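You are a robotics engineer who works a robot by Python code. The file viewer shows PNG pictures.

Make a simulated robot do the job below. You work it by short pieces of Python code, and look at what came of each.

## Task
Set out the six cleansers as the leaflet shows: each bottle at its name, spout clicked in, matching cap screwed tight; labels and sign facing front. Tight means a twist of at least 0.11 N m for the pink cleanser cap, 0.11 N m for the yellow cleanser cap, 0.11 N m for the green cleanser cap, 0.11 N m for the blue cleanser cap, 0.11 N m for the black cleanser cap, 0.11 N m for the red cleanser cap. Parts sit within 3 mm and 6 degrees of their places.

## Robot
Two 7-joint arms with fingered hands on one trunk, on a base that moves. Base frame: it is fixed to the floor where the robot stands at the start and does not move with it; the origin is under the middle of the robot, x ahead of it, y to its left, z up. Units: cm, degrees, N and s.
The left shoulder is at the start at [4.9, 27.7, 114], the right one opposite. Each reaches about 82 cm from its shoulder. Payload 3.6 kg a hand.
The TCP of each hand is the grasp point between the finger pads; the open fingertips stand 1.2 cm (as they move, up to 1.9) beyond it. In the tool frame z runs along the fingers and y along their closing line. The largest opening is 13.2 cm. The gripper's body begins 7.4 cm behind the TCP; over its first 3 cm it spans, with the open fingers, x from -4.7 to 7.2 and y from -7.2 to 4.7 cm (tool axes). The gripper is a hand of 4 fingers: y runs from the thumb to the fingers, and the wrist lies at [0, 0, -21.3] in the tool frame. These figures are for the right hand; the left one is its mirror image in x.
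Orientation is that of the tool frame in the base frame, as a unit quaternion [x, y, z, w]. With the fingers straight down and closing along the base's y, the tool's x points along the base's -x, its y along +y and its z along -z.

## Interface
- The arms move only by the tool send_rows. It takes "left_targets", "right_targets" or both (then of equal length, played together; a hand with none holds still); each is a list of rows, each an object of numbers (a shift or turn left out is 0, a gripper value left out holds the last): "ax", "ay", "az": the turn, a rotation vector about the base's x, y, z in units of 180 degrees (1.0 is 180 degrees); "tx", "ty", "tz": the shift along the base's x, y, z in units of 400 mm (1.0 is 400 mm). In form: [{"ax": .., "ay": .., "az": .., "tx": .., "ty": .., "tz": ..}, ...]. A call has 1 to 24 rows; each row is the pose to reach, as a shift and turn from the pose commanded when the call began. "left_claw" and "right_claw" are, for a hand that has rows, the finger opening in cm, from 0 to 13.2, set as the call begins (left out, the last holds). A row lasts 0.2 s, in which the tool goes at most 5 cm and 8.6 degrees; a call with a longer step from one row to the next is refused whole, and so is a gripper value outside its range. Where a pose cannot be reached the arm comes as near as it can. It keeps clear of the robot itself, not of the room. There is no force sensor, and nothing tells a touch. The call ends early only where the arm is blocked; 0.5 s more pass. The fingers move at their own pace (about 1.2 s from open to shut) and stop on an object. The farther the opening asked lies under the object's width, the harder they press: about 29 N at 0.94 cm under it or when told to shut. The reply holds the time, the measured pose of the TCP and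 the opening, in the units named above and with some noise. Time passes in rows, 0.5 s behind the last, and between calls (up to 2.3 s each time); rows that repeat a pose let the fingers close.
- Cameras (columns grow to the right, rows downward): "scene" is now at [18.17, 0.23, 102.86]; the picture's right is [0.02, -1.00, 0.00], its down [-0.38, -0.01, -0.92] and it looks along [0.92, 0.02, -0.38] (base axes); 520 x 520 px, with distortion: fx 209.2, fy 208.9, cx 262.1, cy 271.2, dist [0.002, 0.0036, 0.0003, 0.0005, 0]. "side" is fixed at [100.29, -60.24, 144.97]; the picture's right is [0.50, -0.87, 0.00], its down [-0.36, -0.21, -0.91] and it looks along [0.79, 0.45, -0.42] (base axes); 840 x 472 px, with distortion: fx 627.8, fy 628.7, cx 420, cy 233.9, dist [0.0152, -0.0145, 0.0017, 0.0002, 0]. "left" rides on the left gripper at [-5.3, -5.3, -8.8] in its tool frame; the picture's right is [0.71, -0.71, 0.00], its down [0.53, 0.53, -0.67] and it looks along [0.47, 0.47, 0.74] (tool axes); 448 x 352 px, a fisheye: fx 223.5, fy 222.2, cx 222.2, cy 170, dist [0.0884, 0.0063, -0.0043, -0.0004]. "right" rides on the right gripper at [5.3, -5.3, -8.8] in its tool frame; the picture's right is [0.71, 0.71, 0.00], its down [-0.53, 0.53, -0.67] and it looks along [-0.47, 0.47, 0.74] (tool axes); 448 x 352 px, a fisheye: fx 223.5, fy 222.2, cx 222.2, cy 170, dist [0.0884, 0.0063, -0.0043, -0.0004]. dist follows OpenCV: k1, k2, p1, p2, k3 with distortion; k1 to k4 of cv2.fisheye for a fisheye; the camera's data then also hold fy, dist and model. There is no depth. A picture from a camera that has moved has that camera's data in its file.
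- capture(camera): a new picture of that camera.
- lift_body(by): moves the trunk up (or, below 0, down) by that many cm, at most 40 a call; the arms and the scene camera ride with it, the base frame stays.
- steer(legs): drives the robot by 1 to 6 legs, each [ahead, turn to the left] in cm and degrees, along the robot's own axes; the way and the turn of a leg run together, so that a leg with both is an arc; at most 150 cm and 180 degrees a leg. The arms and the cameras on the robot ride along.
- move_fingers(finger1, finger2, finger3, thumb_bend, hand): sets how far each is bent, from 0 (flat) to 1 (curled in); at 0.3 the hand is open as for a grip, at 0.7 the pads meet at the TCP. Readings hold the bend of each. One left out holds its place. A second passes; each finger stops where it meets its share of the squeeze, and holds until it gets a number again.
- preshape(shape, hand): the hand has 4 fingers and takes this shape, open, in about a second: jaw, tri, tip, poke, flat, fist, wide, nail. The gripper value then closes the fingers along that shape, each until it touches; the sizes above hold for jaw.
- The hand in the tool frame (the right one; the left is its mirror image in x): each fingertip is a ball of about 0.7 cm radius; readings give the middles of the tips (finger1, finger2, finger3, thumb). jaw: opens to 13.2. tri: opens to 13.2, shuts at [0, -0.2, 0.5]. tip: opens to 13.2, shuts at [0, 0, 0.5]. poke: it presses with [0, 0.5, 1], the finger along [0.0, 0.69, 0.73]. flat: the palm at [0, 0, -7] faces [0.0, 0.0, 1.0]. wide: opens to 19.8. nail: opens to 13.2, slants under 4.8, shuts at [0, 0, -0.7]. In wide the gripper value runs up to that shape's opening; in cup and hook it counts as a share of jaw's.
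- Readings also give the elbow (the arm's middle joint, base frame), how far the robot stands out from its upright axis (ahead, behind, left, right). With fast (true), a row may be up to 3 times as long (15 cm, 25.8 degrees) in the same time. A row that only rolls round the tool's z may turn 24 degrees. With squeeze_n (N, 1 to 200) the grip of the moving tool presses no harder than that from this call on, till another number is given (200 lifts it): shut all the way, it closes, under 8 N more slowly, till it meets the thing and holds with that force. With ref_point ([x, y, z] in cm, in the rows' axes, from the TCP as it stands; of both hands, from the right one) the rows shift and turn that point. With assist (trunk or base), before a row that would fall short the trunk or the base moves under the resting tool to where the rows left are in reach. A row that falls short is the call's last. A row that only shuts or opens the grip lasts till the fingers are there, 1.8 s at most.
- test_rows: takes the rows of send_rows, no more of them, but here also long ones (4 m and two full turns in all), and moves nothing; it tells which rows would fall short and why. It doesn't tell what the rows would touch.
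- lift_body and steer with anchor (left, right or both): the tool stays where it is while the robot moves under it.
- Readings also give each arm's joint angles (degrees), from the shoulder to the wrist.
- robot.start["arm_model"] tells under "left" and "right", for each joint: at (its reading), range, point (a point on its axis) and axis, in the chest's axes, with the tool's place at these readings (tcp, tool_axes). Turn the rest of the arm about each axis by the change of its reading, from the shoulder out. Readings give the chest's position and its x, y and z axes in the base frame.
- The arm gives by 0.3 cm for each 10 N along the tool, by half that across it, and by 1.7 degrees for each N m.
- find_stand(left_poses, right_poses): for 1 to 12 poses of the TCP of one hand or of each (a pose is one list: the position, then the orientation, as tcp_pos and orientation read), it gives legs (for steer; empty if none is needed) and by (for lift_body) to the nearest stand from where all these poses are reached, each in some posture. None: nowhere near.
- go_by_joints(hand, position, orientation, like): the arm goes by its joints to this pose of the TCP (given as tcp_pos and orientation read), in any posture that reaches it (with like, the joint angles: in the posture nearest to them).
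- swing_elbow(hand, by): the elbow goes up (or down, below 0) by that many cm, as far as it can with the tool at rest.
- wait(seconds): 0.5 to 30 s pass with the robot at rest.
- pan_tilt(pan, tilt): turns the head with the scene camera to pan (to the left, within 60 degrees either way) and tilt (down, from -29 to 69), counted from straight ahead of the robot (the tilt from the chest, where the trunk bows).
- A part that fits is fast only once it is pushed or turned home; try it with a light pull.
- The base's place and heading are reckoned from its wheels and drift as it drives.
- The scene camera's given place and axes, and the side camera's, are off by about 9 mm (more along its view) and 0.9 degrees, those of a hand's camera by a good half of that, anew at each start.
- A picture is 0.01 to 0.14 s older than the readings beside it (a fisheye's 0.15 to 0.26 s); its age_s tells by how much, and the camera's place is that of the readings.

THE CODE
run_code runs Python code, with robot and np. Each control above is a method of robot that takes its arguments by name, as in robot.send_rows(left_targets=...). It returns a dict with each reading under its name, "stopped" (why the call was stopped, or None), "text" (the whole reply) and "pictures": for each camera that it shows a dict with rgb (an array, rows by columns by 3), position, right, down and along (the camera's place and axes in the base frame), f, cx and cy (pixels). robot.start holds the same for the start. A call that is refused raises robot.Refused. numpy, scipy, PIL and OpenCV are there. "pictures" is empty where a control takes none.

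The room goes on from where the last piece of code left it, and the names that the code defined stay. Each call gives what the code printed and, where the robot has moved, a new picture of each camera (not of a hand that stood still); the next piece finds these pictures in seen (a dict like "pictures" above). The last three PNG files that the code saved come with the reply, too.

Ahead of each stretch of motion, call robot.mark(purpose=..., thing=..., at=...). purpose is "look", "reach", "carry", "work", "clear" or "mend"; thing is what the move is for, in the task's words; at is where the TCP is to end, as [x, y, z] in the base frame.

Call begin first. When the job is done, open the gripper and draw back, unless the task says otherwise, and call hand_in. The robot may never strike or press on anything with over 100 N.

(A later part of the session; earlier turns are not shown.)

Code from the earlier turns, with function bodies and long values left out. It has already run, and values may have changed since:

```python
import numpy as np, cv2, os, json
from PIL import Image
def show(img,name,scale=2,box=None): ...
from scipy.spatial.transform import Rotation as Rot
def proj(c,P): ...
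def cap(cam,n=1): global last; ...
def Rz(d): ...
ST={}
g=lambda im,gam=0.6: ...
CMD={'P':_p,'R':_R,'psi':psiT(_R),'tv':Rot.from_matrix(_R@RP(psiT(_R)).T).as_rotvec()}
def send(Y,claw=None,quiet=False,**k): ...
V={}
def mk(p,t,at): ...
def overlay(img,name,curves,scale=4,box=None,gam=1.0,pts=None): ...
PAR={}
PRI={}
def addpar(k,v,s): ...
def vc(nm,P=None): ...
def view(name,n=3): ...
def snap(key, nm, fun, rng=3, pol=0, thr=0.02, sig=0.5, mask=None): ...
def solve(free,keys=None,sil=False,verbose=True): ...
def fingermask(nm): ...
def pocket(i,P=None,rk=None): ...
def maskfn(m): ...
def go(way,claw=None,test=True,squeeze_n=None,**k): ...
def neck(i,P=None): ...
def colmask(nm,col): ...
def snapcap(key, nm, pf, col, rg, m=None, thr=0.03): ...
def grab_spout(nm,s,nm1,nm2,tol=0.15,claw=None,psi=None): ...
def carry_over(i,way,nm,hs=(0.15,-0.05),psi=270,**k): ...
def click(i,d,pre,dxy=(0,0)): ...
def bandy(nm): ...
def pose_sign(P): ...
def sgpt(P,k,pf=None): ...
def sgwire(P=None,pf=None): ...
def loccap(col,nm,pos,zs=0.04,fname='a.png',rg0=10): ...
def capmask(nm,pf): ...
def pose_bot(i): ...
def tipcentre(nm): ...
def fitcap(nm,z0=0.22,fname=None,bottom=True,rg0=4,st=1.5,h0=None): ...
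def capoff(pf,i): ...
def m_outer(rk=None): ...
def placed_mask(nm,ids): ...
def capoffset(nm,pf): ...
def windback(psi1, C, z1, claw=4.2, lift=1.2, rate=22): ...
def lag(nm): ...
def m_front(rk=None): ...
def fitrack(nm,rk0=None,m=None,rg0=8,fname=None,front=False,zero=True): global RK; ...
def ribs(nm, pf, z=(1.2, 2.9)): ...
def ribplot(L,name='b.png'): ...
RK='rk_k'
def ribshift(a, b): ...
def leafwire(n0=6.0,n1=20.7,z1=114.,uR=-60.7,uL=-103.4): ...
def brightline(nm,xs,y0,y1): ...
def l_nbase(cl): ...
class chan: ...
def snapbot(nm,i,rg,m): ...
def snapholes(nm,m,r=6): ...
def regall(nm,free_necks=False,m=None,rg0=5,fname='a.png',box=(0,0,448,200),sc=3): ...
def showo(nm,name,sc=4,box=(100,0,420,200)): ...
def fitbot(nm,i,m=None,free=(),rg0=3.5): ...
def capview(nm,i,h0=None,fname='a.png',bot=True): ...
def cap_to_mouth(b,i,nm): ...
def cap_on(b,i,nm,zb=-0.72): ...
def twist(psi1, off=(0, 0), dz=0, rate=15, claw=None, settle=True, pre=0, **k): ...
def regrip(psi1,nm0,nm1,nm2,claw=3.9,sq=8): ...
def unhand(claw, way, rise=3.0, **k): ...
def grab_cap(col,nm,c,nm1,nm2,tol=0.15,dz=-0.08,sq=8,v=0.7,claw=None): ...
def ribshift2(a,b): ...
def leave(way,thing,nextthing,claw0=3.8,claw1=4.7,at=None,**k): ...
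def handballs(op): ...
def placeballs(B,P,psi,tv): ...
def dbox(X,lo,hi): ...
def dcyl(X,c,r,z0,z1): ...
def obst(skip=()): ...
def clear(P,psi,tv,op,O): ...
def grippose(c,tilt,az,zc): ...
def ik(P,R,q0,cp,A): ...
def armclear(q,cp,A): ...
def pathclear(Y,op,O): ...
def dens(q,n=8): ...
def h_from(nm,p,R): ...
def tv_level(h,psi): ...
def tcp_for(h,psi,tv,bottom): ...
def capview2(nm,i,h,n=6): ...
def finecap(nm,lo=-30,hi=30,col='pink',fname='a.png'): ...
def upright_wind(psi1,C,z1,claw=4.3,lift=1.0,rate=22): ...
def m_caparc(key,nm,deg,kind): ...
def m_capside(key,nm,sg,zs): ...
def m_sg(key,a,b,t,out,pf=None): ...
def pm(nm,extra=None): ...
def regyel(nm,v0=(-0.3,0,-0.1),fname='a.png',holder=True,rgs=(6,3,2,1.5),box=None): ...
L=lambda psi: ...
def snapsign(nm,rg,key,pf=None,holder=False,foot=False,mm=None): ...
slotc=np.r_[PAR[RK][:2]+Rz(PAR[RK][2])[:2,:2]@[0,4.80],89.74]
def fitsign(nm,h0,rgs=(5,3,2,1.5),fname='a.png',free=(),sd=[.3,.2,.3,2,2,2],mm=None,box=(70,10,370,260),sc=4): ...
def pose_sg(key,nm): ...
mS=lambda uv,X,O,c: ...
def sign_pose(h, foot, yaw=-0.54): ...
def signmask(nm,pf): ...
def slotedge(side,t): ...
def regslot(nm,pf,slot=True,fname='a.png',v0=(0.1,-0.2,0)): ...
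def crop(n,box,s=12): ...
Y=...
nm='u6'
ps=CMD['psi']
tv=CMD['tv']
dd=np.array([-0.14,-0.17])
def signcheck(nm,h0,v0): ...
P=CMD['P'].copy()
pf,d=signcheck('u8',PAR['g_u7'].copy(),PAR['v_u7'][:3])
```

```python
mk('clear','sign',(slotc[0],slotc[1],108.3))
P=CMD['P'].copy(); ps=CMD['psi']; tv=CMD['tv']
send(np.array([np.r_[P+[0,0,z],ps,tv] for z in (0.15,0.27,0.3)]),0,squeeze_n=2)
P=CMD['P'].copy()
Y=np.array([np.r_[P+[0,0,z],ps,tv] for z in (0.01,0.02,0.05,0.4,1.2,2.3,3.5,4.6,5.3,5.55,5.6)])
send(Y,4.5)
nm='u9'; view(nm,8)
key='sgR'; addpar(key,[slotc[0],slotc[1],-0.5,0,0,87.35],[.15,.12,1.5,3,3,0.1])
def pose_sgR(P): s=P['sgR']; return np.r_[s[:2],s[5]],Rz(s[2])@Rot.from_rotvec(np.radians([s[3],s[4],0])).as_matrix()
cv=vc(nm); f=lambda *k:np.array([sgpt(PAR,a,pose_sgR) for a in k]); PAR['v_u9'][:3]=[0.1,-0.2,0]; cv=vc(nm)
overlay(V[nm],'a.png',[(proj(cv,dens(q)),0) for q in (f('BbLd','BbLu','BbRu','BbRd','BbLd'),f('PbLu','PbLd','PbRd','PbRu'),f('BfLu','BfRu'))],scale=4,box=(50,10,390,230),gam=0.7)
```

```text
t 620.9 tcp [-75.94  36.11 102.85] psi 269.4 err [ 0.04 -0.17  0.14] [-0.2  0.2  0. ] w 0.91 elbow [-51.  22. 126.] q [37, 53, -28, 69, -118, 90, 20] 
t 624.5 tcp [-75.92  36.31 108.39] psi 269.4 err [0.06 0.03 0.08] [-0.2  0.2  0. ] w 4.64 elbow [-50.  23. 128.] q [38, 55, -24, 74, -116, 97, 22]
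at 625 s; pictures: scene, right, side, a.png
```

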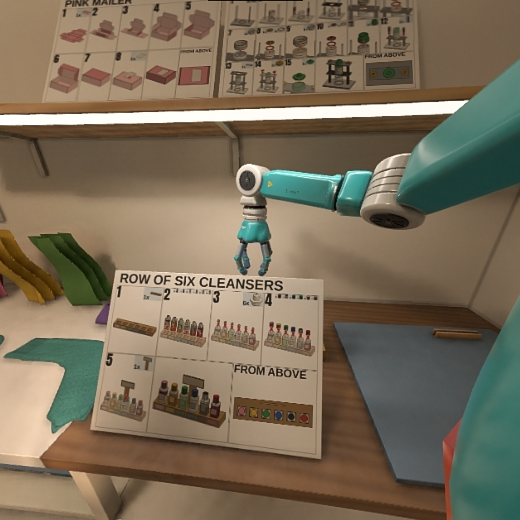

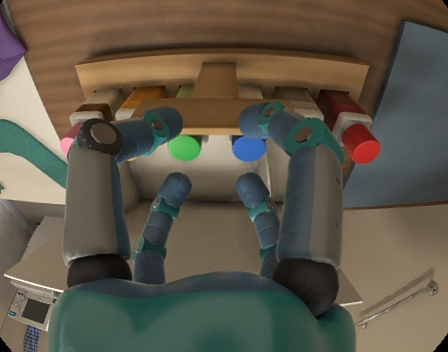

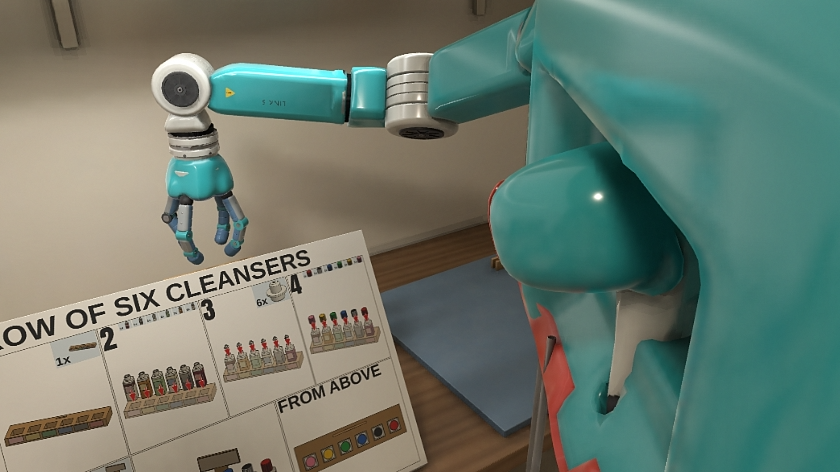

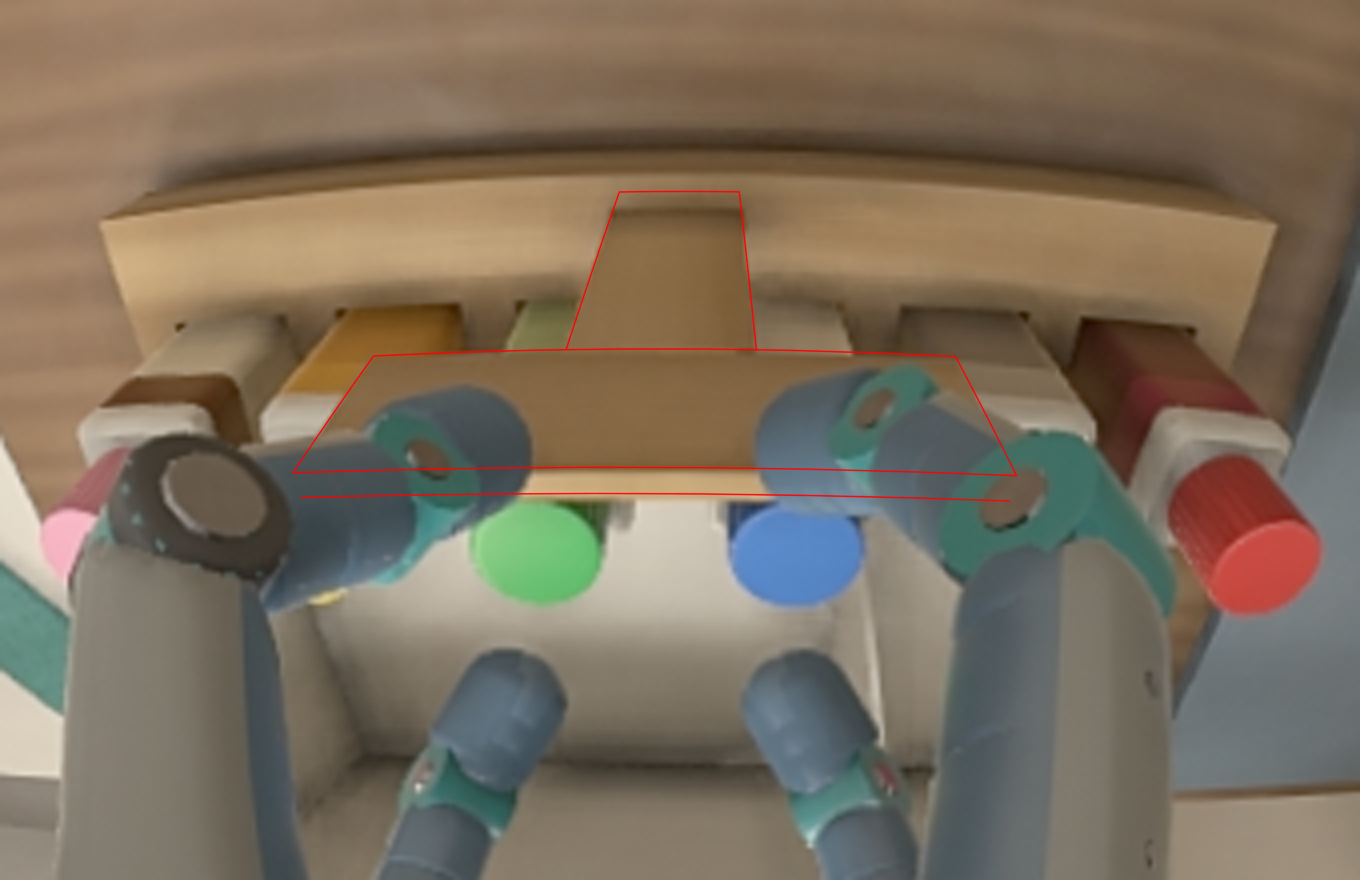

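```python
nm='u9'; PRI['v_u9'][1][:]=[.3,.3,.2,.15,.15,.3]
for rg in (3,2,1.5):
    m=fingermask(nm); cv=vc(nm)
    for q in (f('BbLd','BbLu','BfLu','BfRu','BbRu','BbRd','BbLd'),f('PbLu','PbLd','PbRd','PbRu','PbLu')): cv2.fillPoly(m,[proj(cv,dens(q)).round().astype(np.int32)],1)
    snap('outer',nm,m_outer(RK),rg,-1,mask=maskfn(m|placed_mask(nm,range(6))),thr=0.012,sig=0.5)
    ks=snapsign(nm,rg,None,pf=pose_sgR)+[(nm,'outer')]; solve(['v_u9','sgR'],ks,verbose=2 if rg==1.5 else False)
print('slot',slotc)
for i,col in ((2,'green'),(3,'blue'),(5,'red')):
    key='top%d'%i; addpar(key,neck(i)+[0,0,1.8],[.3,.3,.03])
    for rg in (3,2,1.5): snap('c%d'%i,nm,m_caparc(key,nm,np.linspace(80,280,16),'t'),rg,0,thr=0.012,mask=maskfn(m)); solve([key],[(nm,'c%d'%i)],verbose=False)
    print(col,'cap centre - pocket',(PAR[key][:2]-pocket(i)[:2]).round(2))
for i in range(6): print(i,'neck - pocket',(neck(i)[:2]-pocket(i)[:2]).round(2),'yaw',PAR['Y%d'%i])
sd=cap('side',4); sc=cap('scene',4)
show(sd,'a.png',3,(0,225,440,472)); show(sc,'b.png',5,(85,262,335,465))
Image.fromarray(np.vstack([cv2.resize(g(V[n]['rgb'][0:150,60:390],0.7),None,fx=4,fy=4,interpolation=cv2.INTER_CUBIC) for n in ('t9','r3')])).save('c.png')
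```

```text
v_u9 [0.036, -0.203, -0.093, -0.022, 0.006, 0.008] +- [0.08, 0.05, 0.04, 0.15, 0.14, 0.07]
  sgR [-76.106, 35.933, -0.619, 0.411, -0.189, 87.35] +- [0.06, 0.05, 0.21, 0.29, 0.3, 0.07]
  rms {'u9/tf': (8, 0.17), 'u9/tb': (8, 0.17), 'u9/db': (16, 0.18), 'u9/pl': (10, 0.34), 'u9/pr': (10, 0.34), 'u9/bl': (2, 0.27), 'u9/br': (1, 0.26), 'u9/outer': (30, 0.11)}
slot [-76.05  35.86  89.74]
green cap centre - pocket [-0.05 -0.03]
blue cap centre - pocket [-0.04 -0.02]
red cap centre - pocket [ 0.03 -0.07]
0 neck - pocket [ 0.04 -0.07] yaw [0.7]
1 neck - pocket [0.02 0.1 ] yaw [-0.46]
2 neck - pocket [0.06 0.02] yaw [-0.88]
3 neck - pocket [0.07 0.13] yaw [-0.84]
4 neck - pocket [-0.07 -0.02] yaw [0.48]
5 neck - pocket [0.01 0.05] yaw [-0.36]
at 625 s; pictures: a.png, b.png, c.png
```

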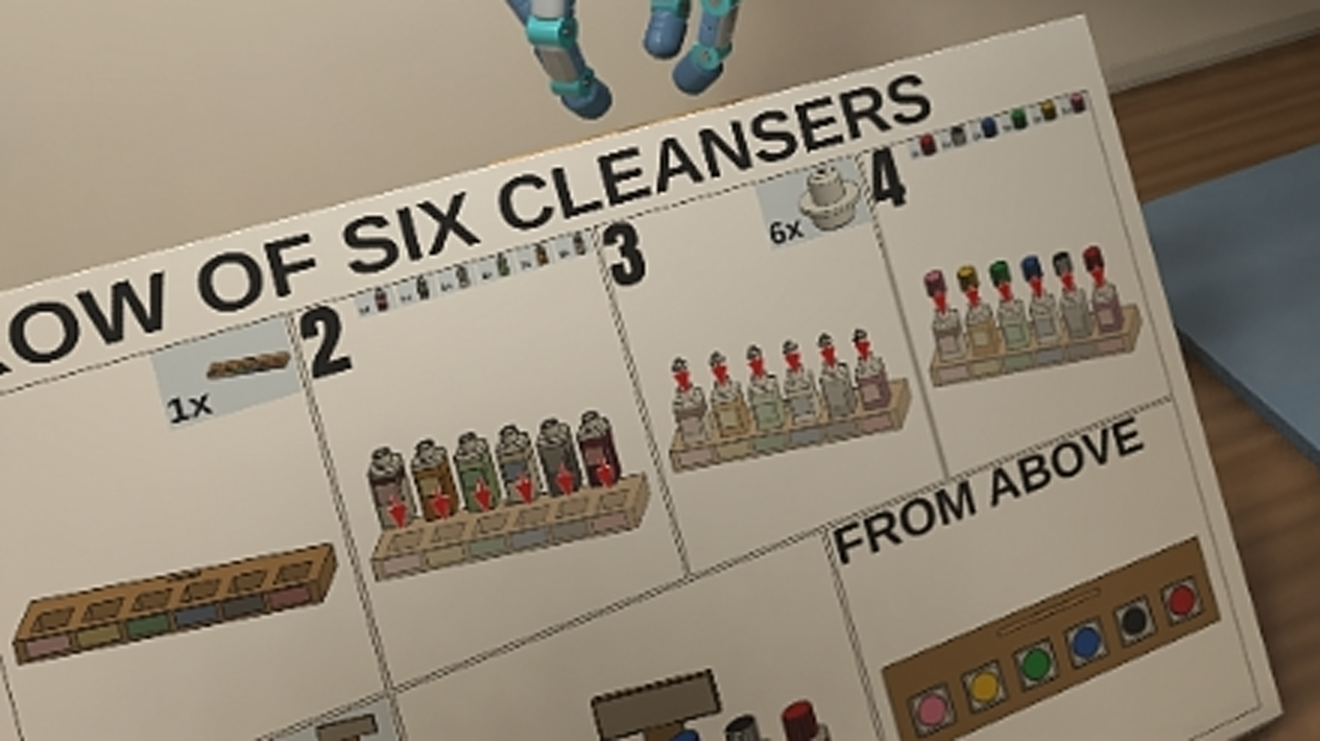

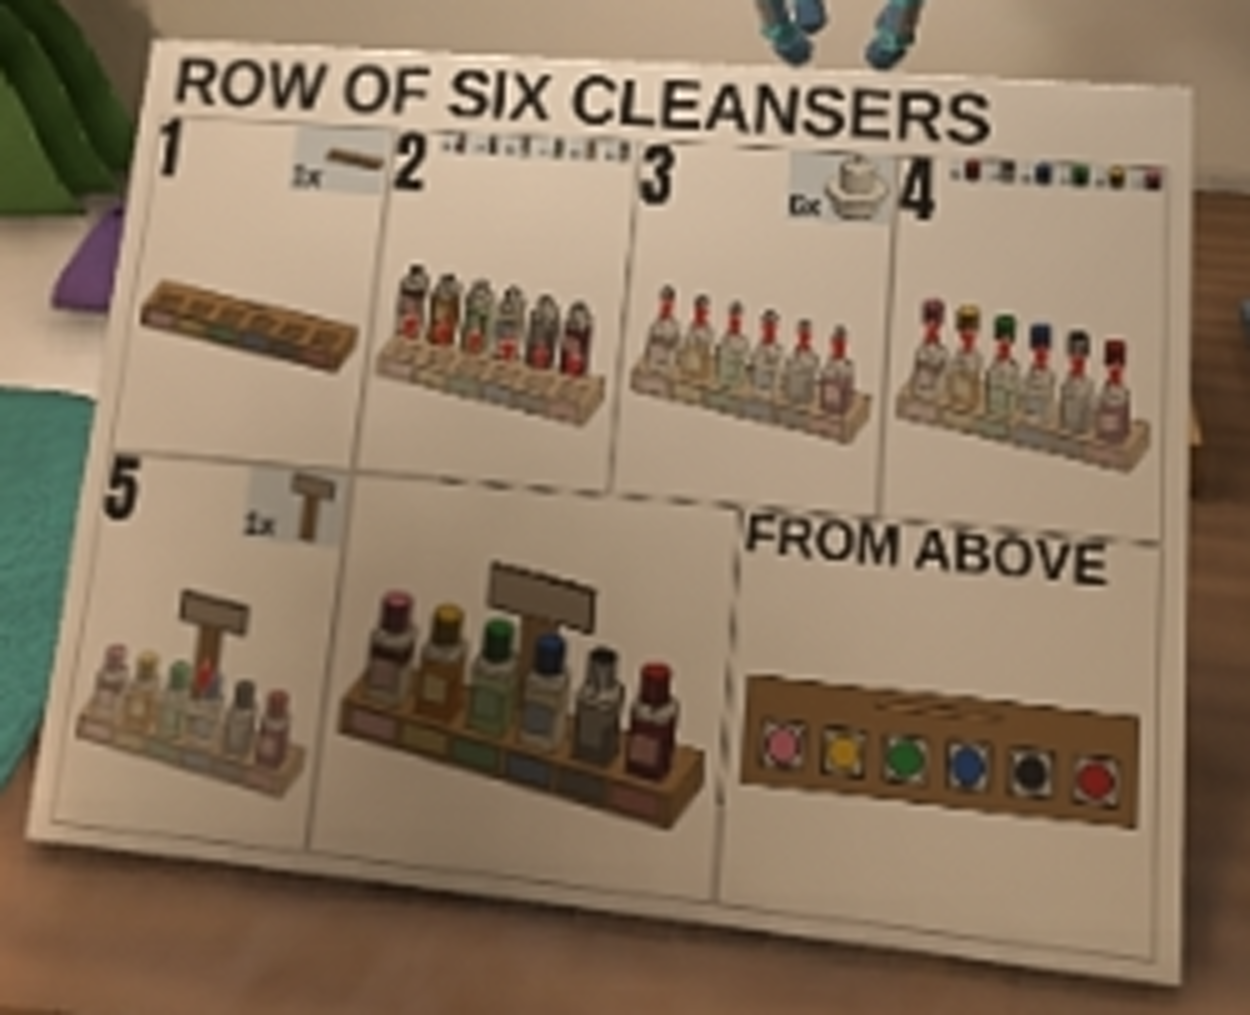

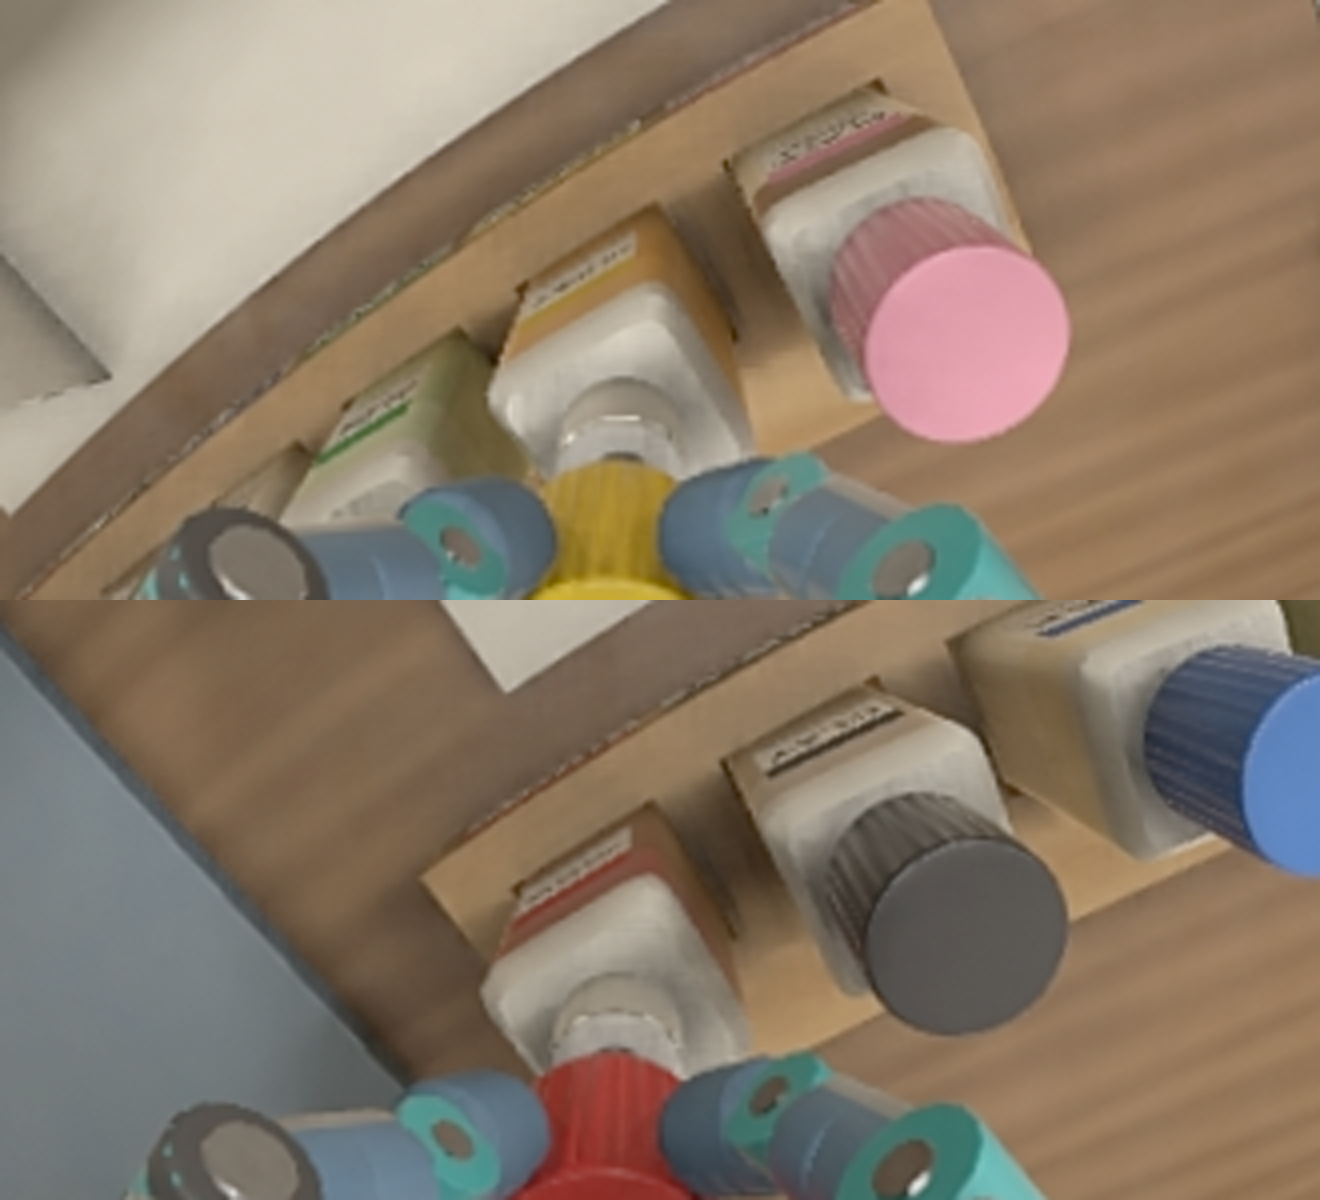

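```python
def capsmask(nm):
    m=np.zeros((352,448),np.uint8); cv=vc(nm); a=np.linspace(0,2*np.pi,24)
    for i in range(6):
        X=np.vstack([neck(i)+np.c_[1.75*np.cos(a),1.75*np.sin(a),0*a+z] for z in (-1.6,1.9)]); cv2.fillConvexPoly(m,cv2.convexHull(proj(cv,X).round().astype(np.int32)),1)
    return m
keep={k:PAR[k].copy() for k in PAR if k[0] in 'NY' and len(k)==2}
for nm,I in (('u4',range(6)),('u8',range(6)),('s16',[0]),('t16',[1,2]),('t14',[0,2]),('r10',[5]),('r3',[3,4]),('q5',[3])):
    m=capsmask(nm)|(signmask(nm,pose_sg('g_'+nm,nm)) if nm[0]=='u' else fingermask(nm))
    for i in I:
        try: print(nm,end=' '); fitbot(nm,i,m=m,rg0=3)
        except Exception as e: print(i,'no fit',type(e).__name__)
        PAR.update({k:v.copy() for k,v in keep.items()})
print(PRI['Y0'])
show(g(V['u8']['rgb'],0.7),'a.png',4,(25,50,415,205))
```

```text
u4 N 0 [-0.14 -0.07  0.01] [-0.38] [('t.b1', 7, 0.2), ('t.b2', 7, 0.5), ('t.v-1', 11, 0.4)]
u4 N 1 [-0.13 -0.08  0.  ] [-0.46] [('t.b1', 4, 0.4), ('t.b2', 7, 0.5), ('t.v-1', 12, 0.1), ('t.v1', 6, 0.7)]
u4 N 2 [ 0.01 -0.09  0.  ] [0.11] [('t.b2', 3, 0.3), ('t.v-1', 12, 0.2)]
u4 N 3 [ 0.08 -0.15  0.  ] [-0.37] [('t.b2', 5, 1.0), ('t.v1', 12, 0.2)]
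u4 N 4 [ 0.15 -0.1   0.01] [-0.5] [('t.b2', 7, 0.5), ('t.b3', 3, 0.5), ('t.v-1', 5, 0.3), ('t.v1', 12, 0.1)]
u4 N 5 [ 0.14 -0.13  0.  ] [-0.65] [('t.b2', 7, 0.3), ('t.b3', 7, 0.4), ('t.v-1', 9, 0.9), ('t.v1', 11, 0.3)]
u8 N 0 [-0.16 -0.1   0.01] [-0.39] [('t.b1', 7, 0.3), ('t.b2', 7, 0.5), ('t.v-1', 12, 0.5), ('t.v1', 4, 1.0)]
u8 N 1 [-0.13 -0.06  0.01] [0.17] [('t.b2', 4, 0.7), ('t.v-1', 12, 0.2)]
u8 N 2 [ 0.01 -0.01 -0.  ] [-0.01] [('t.v-1', 9, 0.1)]
u8 N 3 [ 0.  0. -0.] [-0.] [('t.v1', 9, 0.1)]
u8 N 4 [ 0.15 -0.12  0.01] [-0.24] [('t.b2', 6, 0.6), ('t.v1', 12, 0.1)]
u8 N 5 [ 0.13 -0.15  0.01] [-0.58] [('t.b2', 7, 0.3), ('t.b3', 7, 0.4), ('t.v-1', 10, 0.9), ('t.v1', 12, 0.3)]
s16 N 0 [-0.05  0.13  0.  ] [-1.18] [('t.b0', 7, 0.3), ('t.b1', 6, 0.6), ('t.v-1', 8, 0.5), ('t.v1', 9, 0.7)]
t16 N 1 [-0.02  0.1   0.  ] [-0.92] [('t.b0', 6, 0.4), ('t.b1', 6, 0.6), ('t.v-1', 8, 0.4), ('t.v1', 9, 0.3)]
t16 N 2 [0.03 0.07 0.01] [-1.5] [('t.b0', 7, 1.0), ('t.v-1', 12, 0.2), ('t.v1', 12, 0.2)]
t14 N 0 [-0.04  0.11  0.  ] [-0.11] [('t.b0', 7, 0.6), ('t.v-1', 12, 0.4), ('t.v1', 12, 0.6)]
t14 N 2 [ 0. -0. -0.] [-0.] []
r10 N 5 [-0.03  0.1   0.  ] [-1.16] [('t.b0', 6, 0.3), ('t.b1', 6, 0.5), ('t.v-1', 8, 0.1), ('t.v1', 9, 0.6)]
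r3 N 3 [-0.16  0.21  0.  ] [0.29] [('t.b0', 5, 0.6), ('t.v-1', 12, 0.5)]
r3 N 4 [-0.05  0.11  0.  ] [-0.23] [('t.b0', 7, 0.6), ('t.v-1', 12, 0.1), ('t.v1', 12, 0.2)]
q5 N 3 [ 0.02 -0.08  0.  ] [-0.16] [('t.v-1', 1, 0.2)]
(array([0.]), array([1.5]))
at 625 s; pictures: a.png
```

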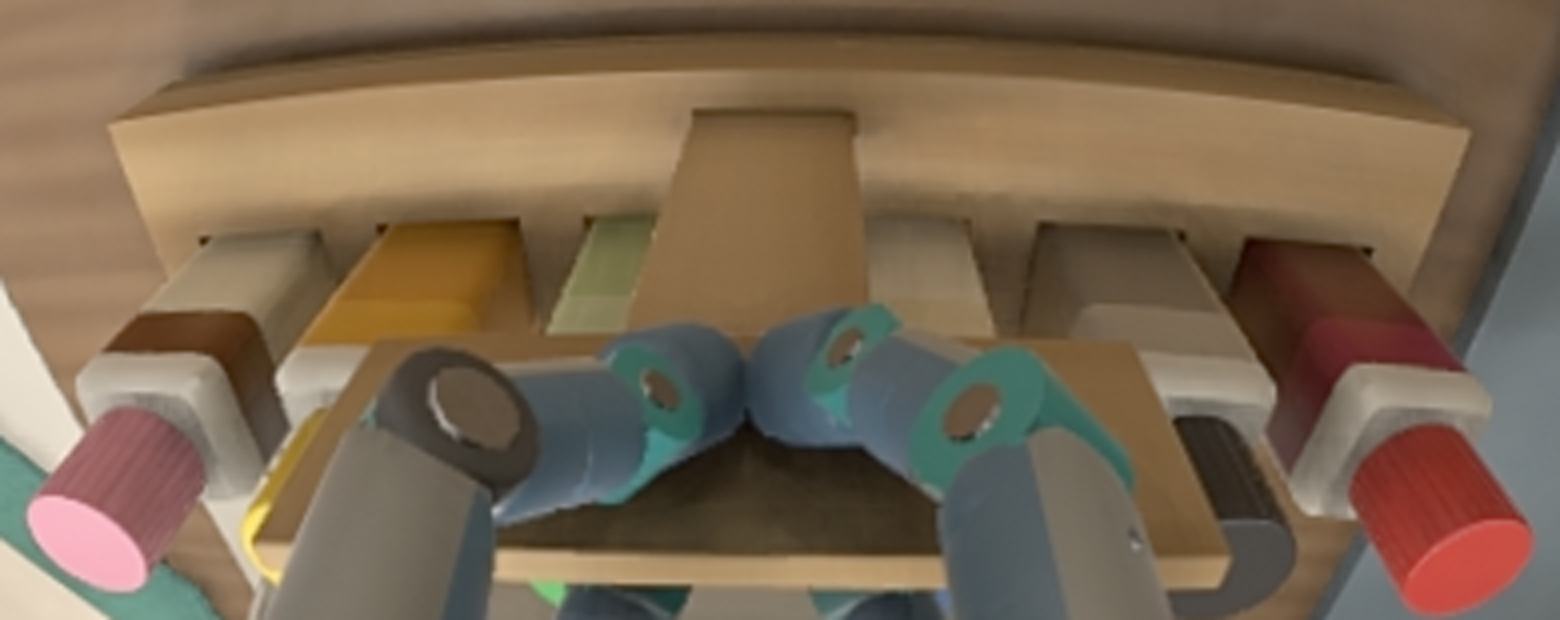

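```python
E=(-40,22,113)
mk('clear','sign',E)
go([(-73,36.2,111,267),(-56,33.5,113,252),(E[0],E[1],E[2],225)],claw=7,v=3.8,vs=1.5)
```

```text
rows 15
t 628.6 tcp [-40.09  22.17 112.95] psi 224.9 err [-0.09  0.17 -0.05] [-0.2  0.1 -0.1] w 6.95 elbow [-19.   3. 131.] q [-51, 56, 49, 128, -104, 99, 54]
at 629 s; pictures: scene, right, side
```

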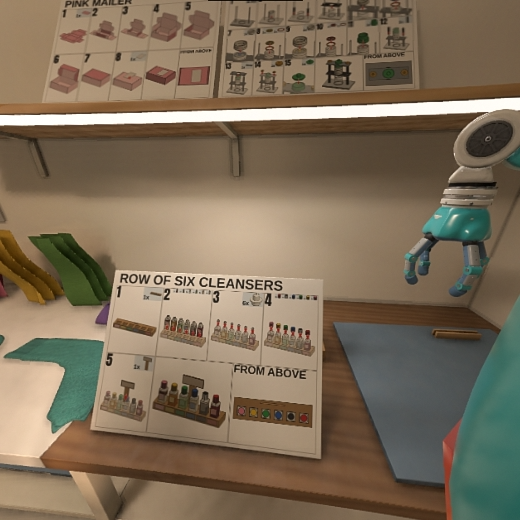

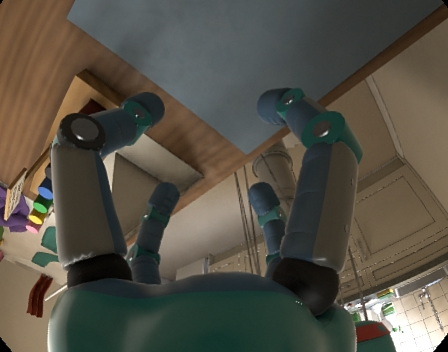

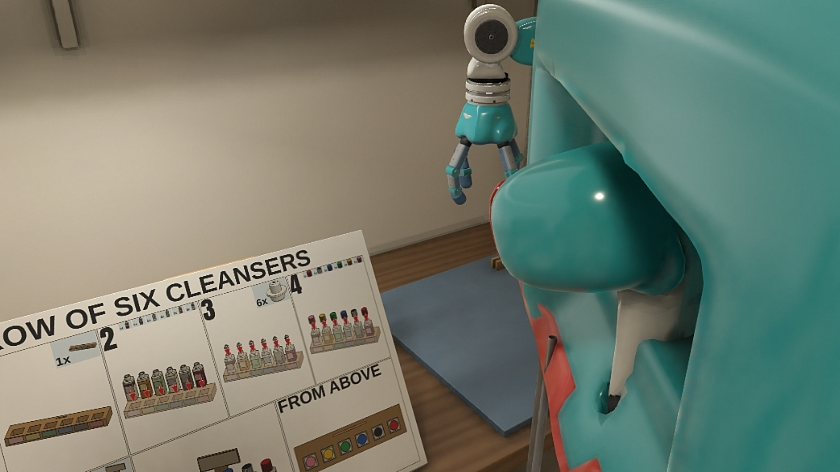

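```python
view('z0',6); cv=vc('z0')
overlay(V['z0'],'a.png',[(proj(cv,dens(q)),0) for q in (f('BfLd','BfLu','BfRu','BfRd','BfLd'),f('PfLu','PfLd','PfRd','PfRu'))],scale=6,box=(0,60,150,270),gam=0.7)
```

```text
at 629 s; pictures: a.png
```

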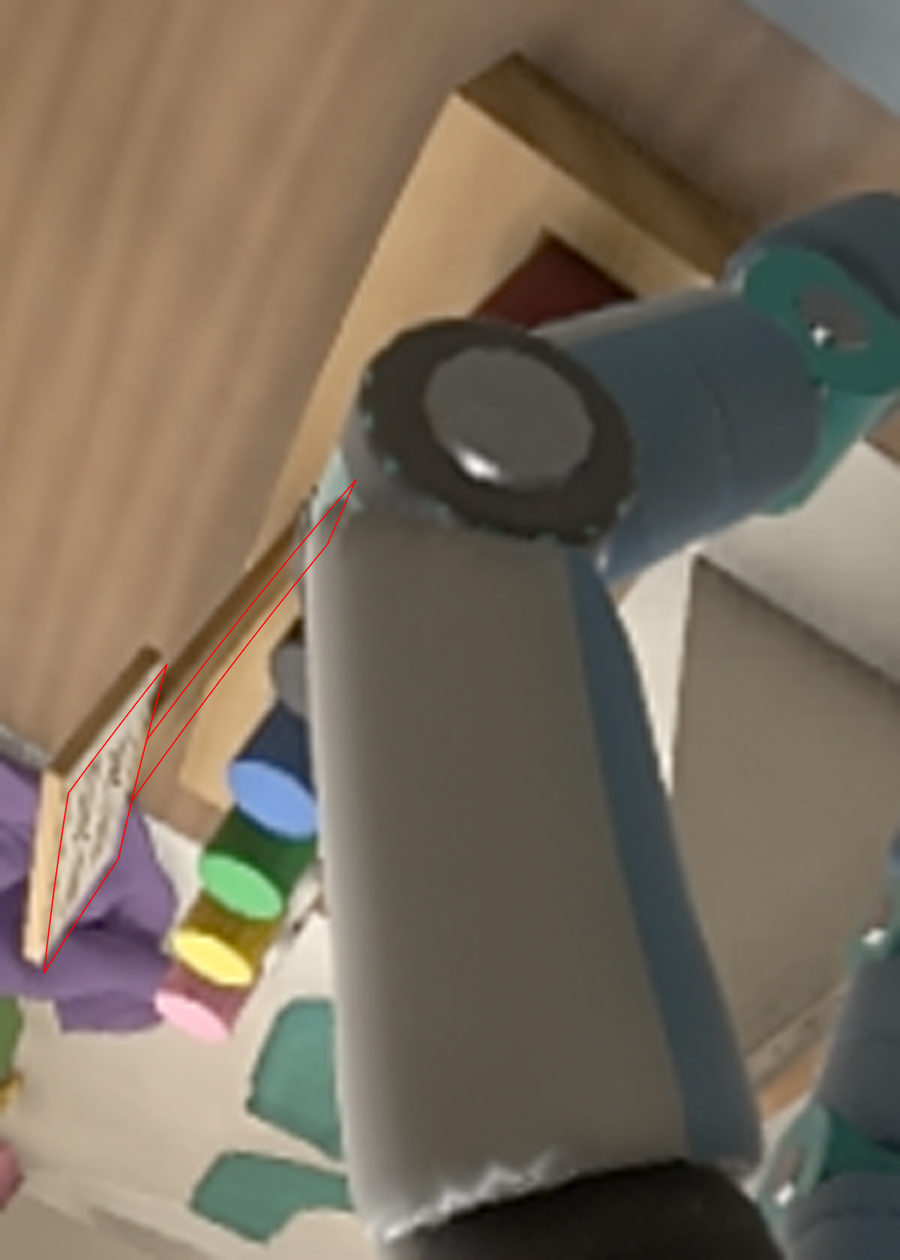

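Request:
hand_in()

```text
Handed in.
```

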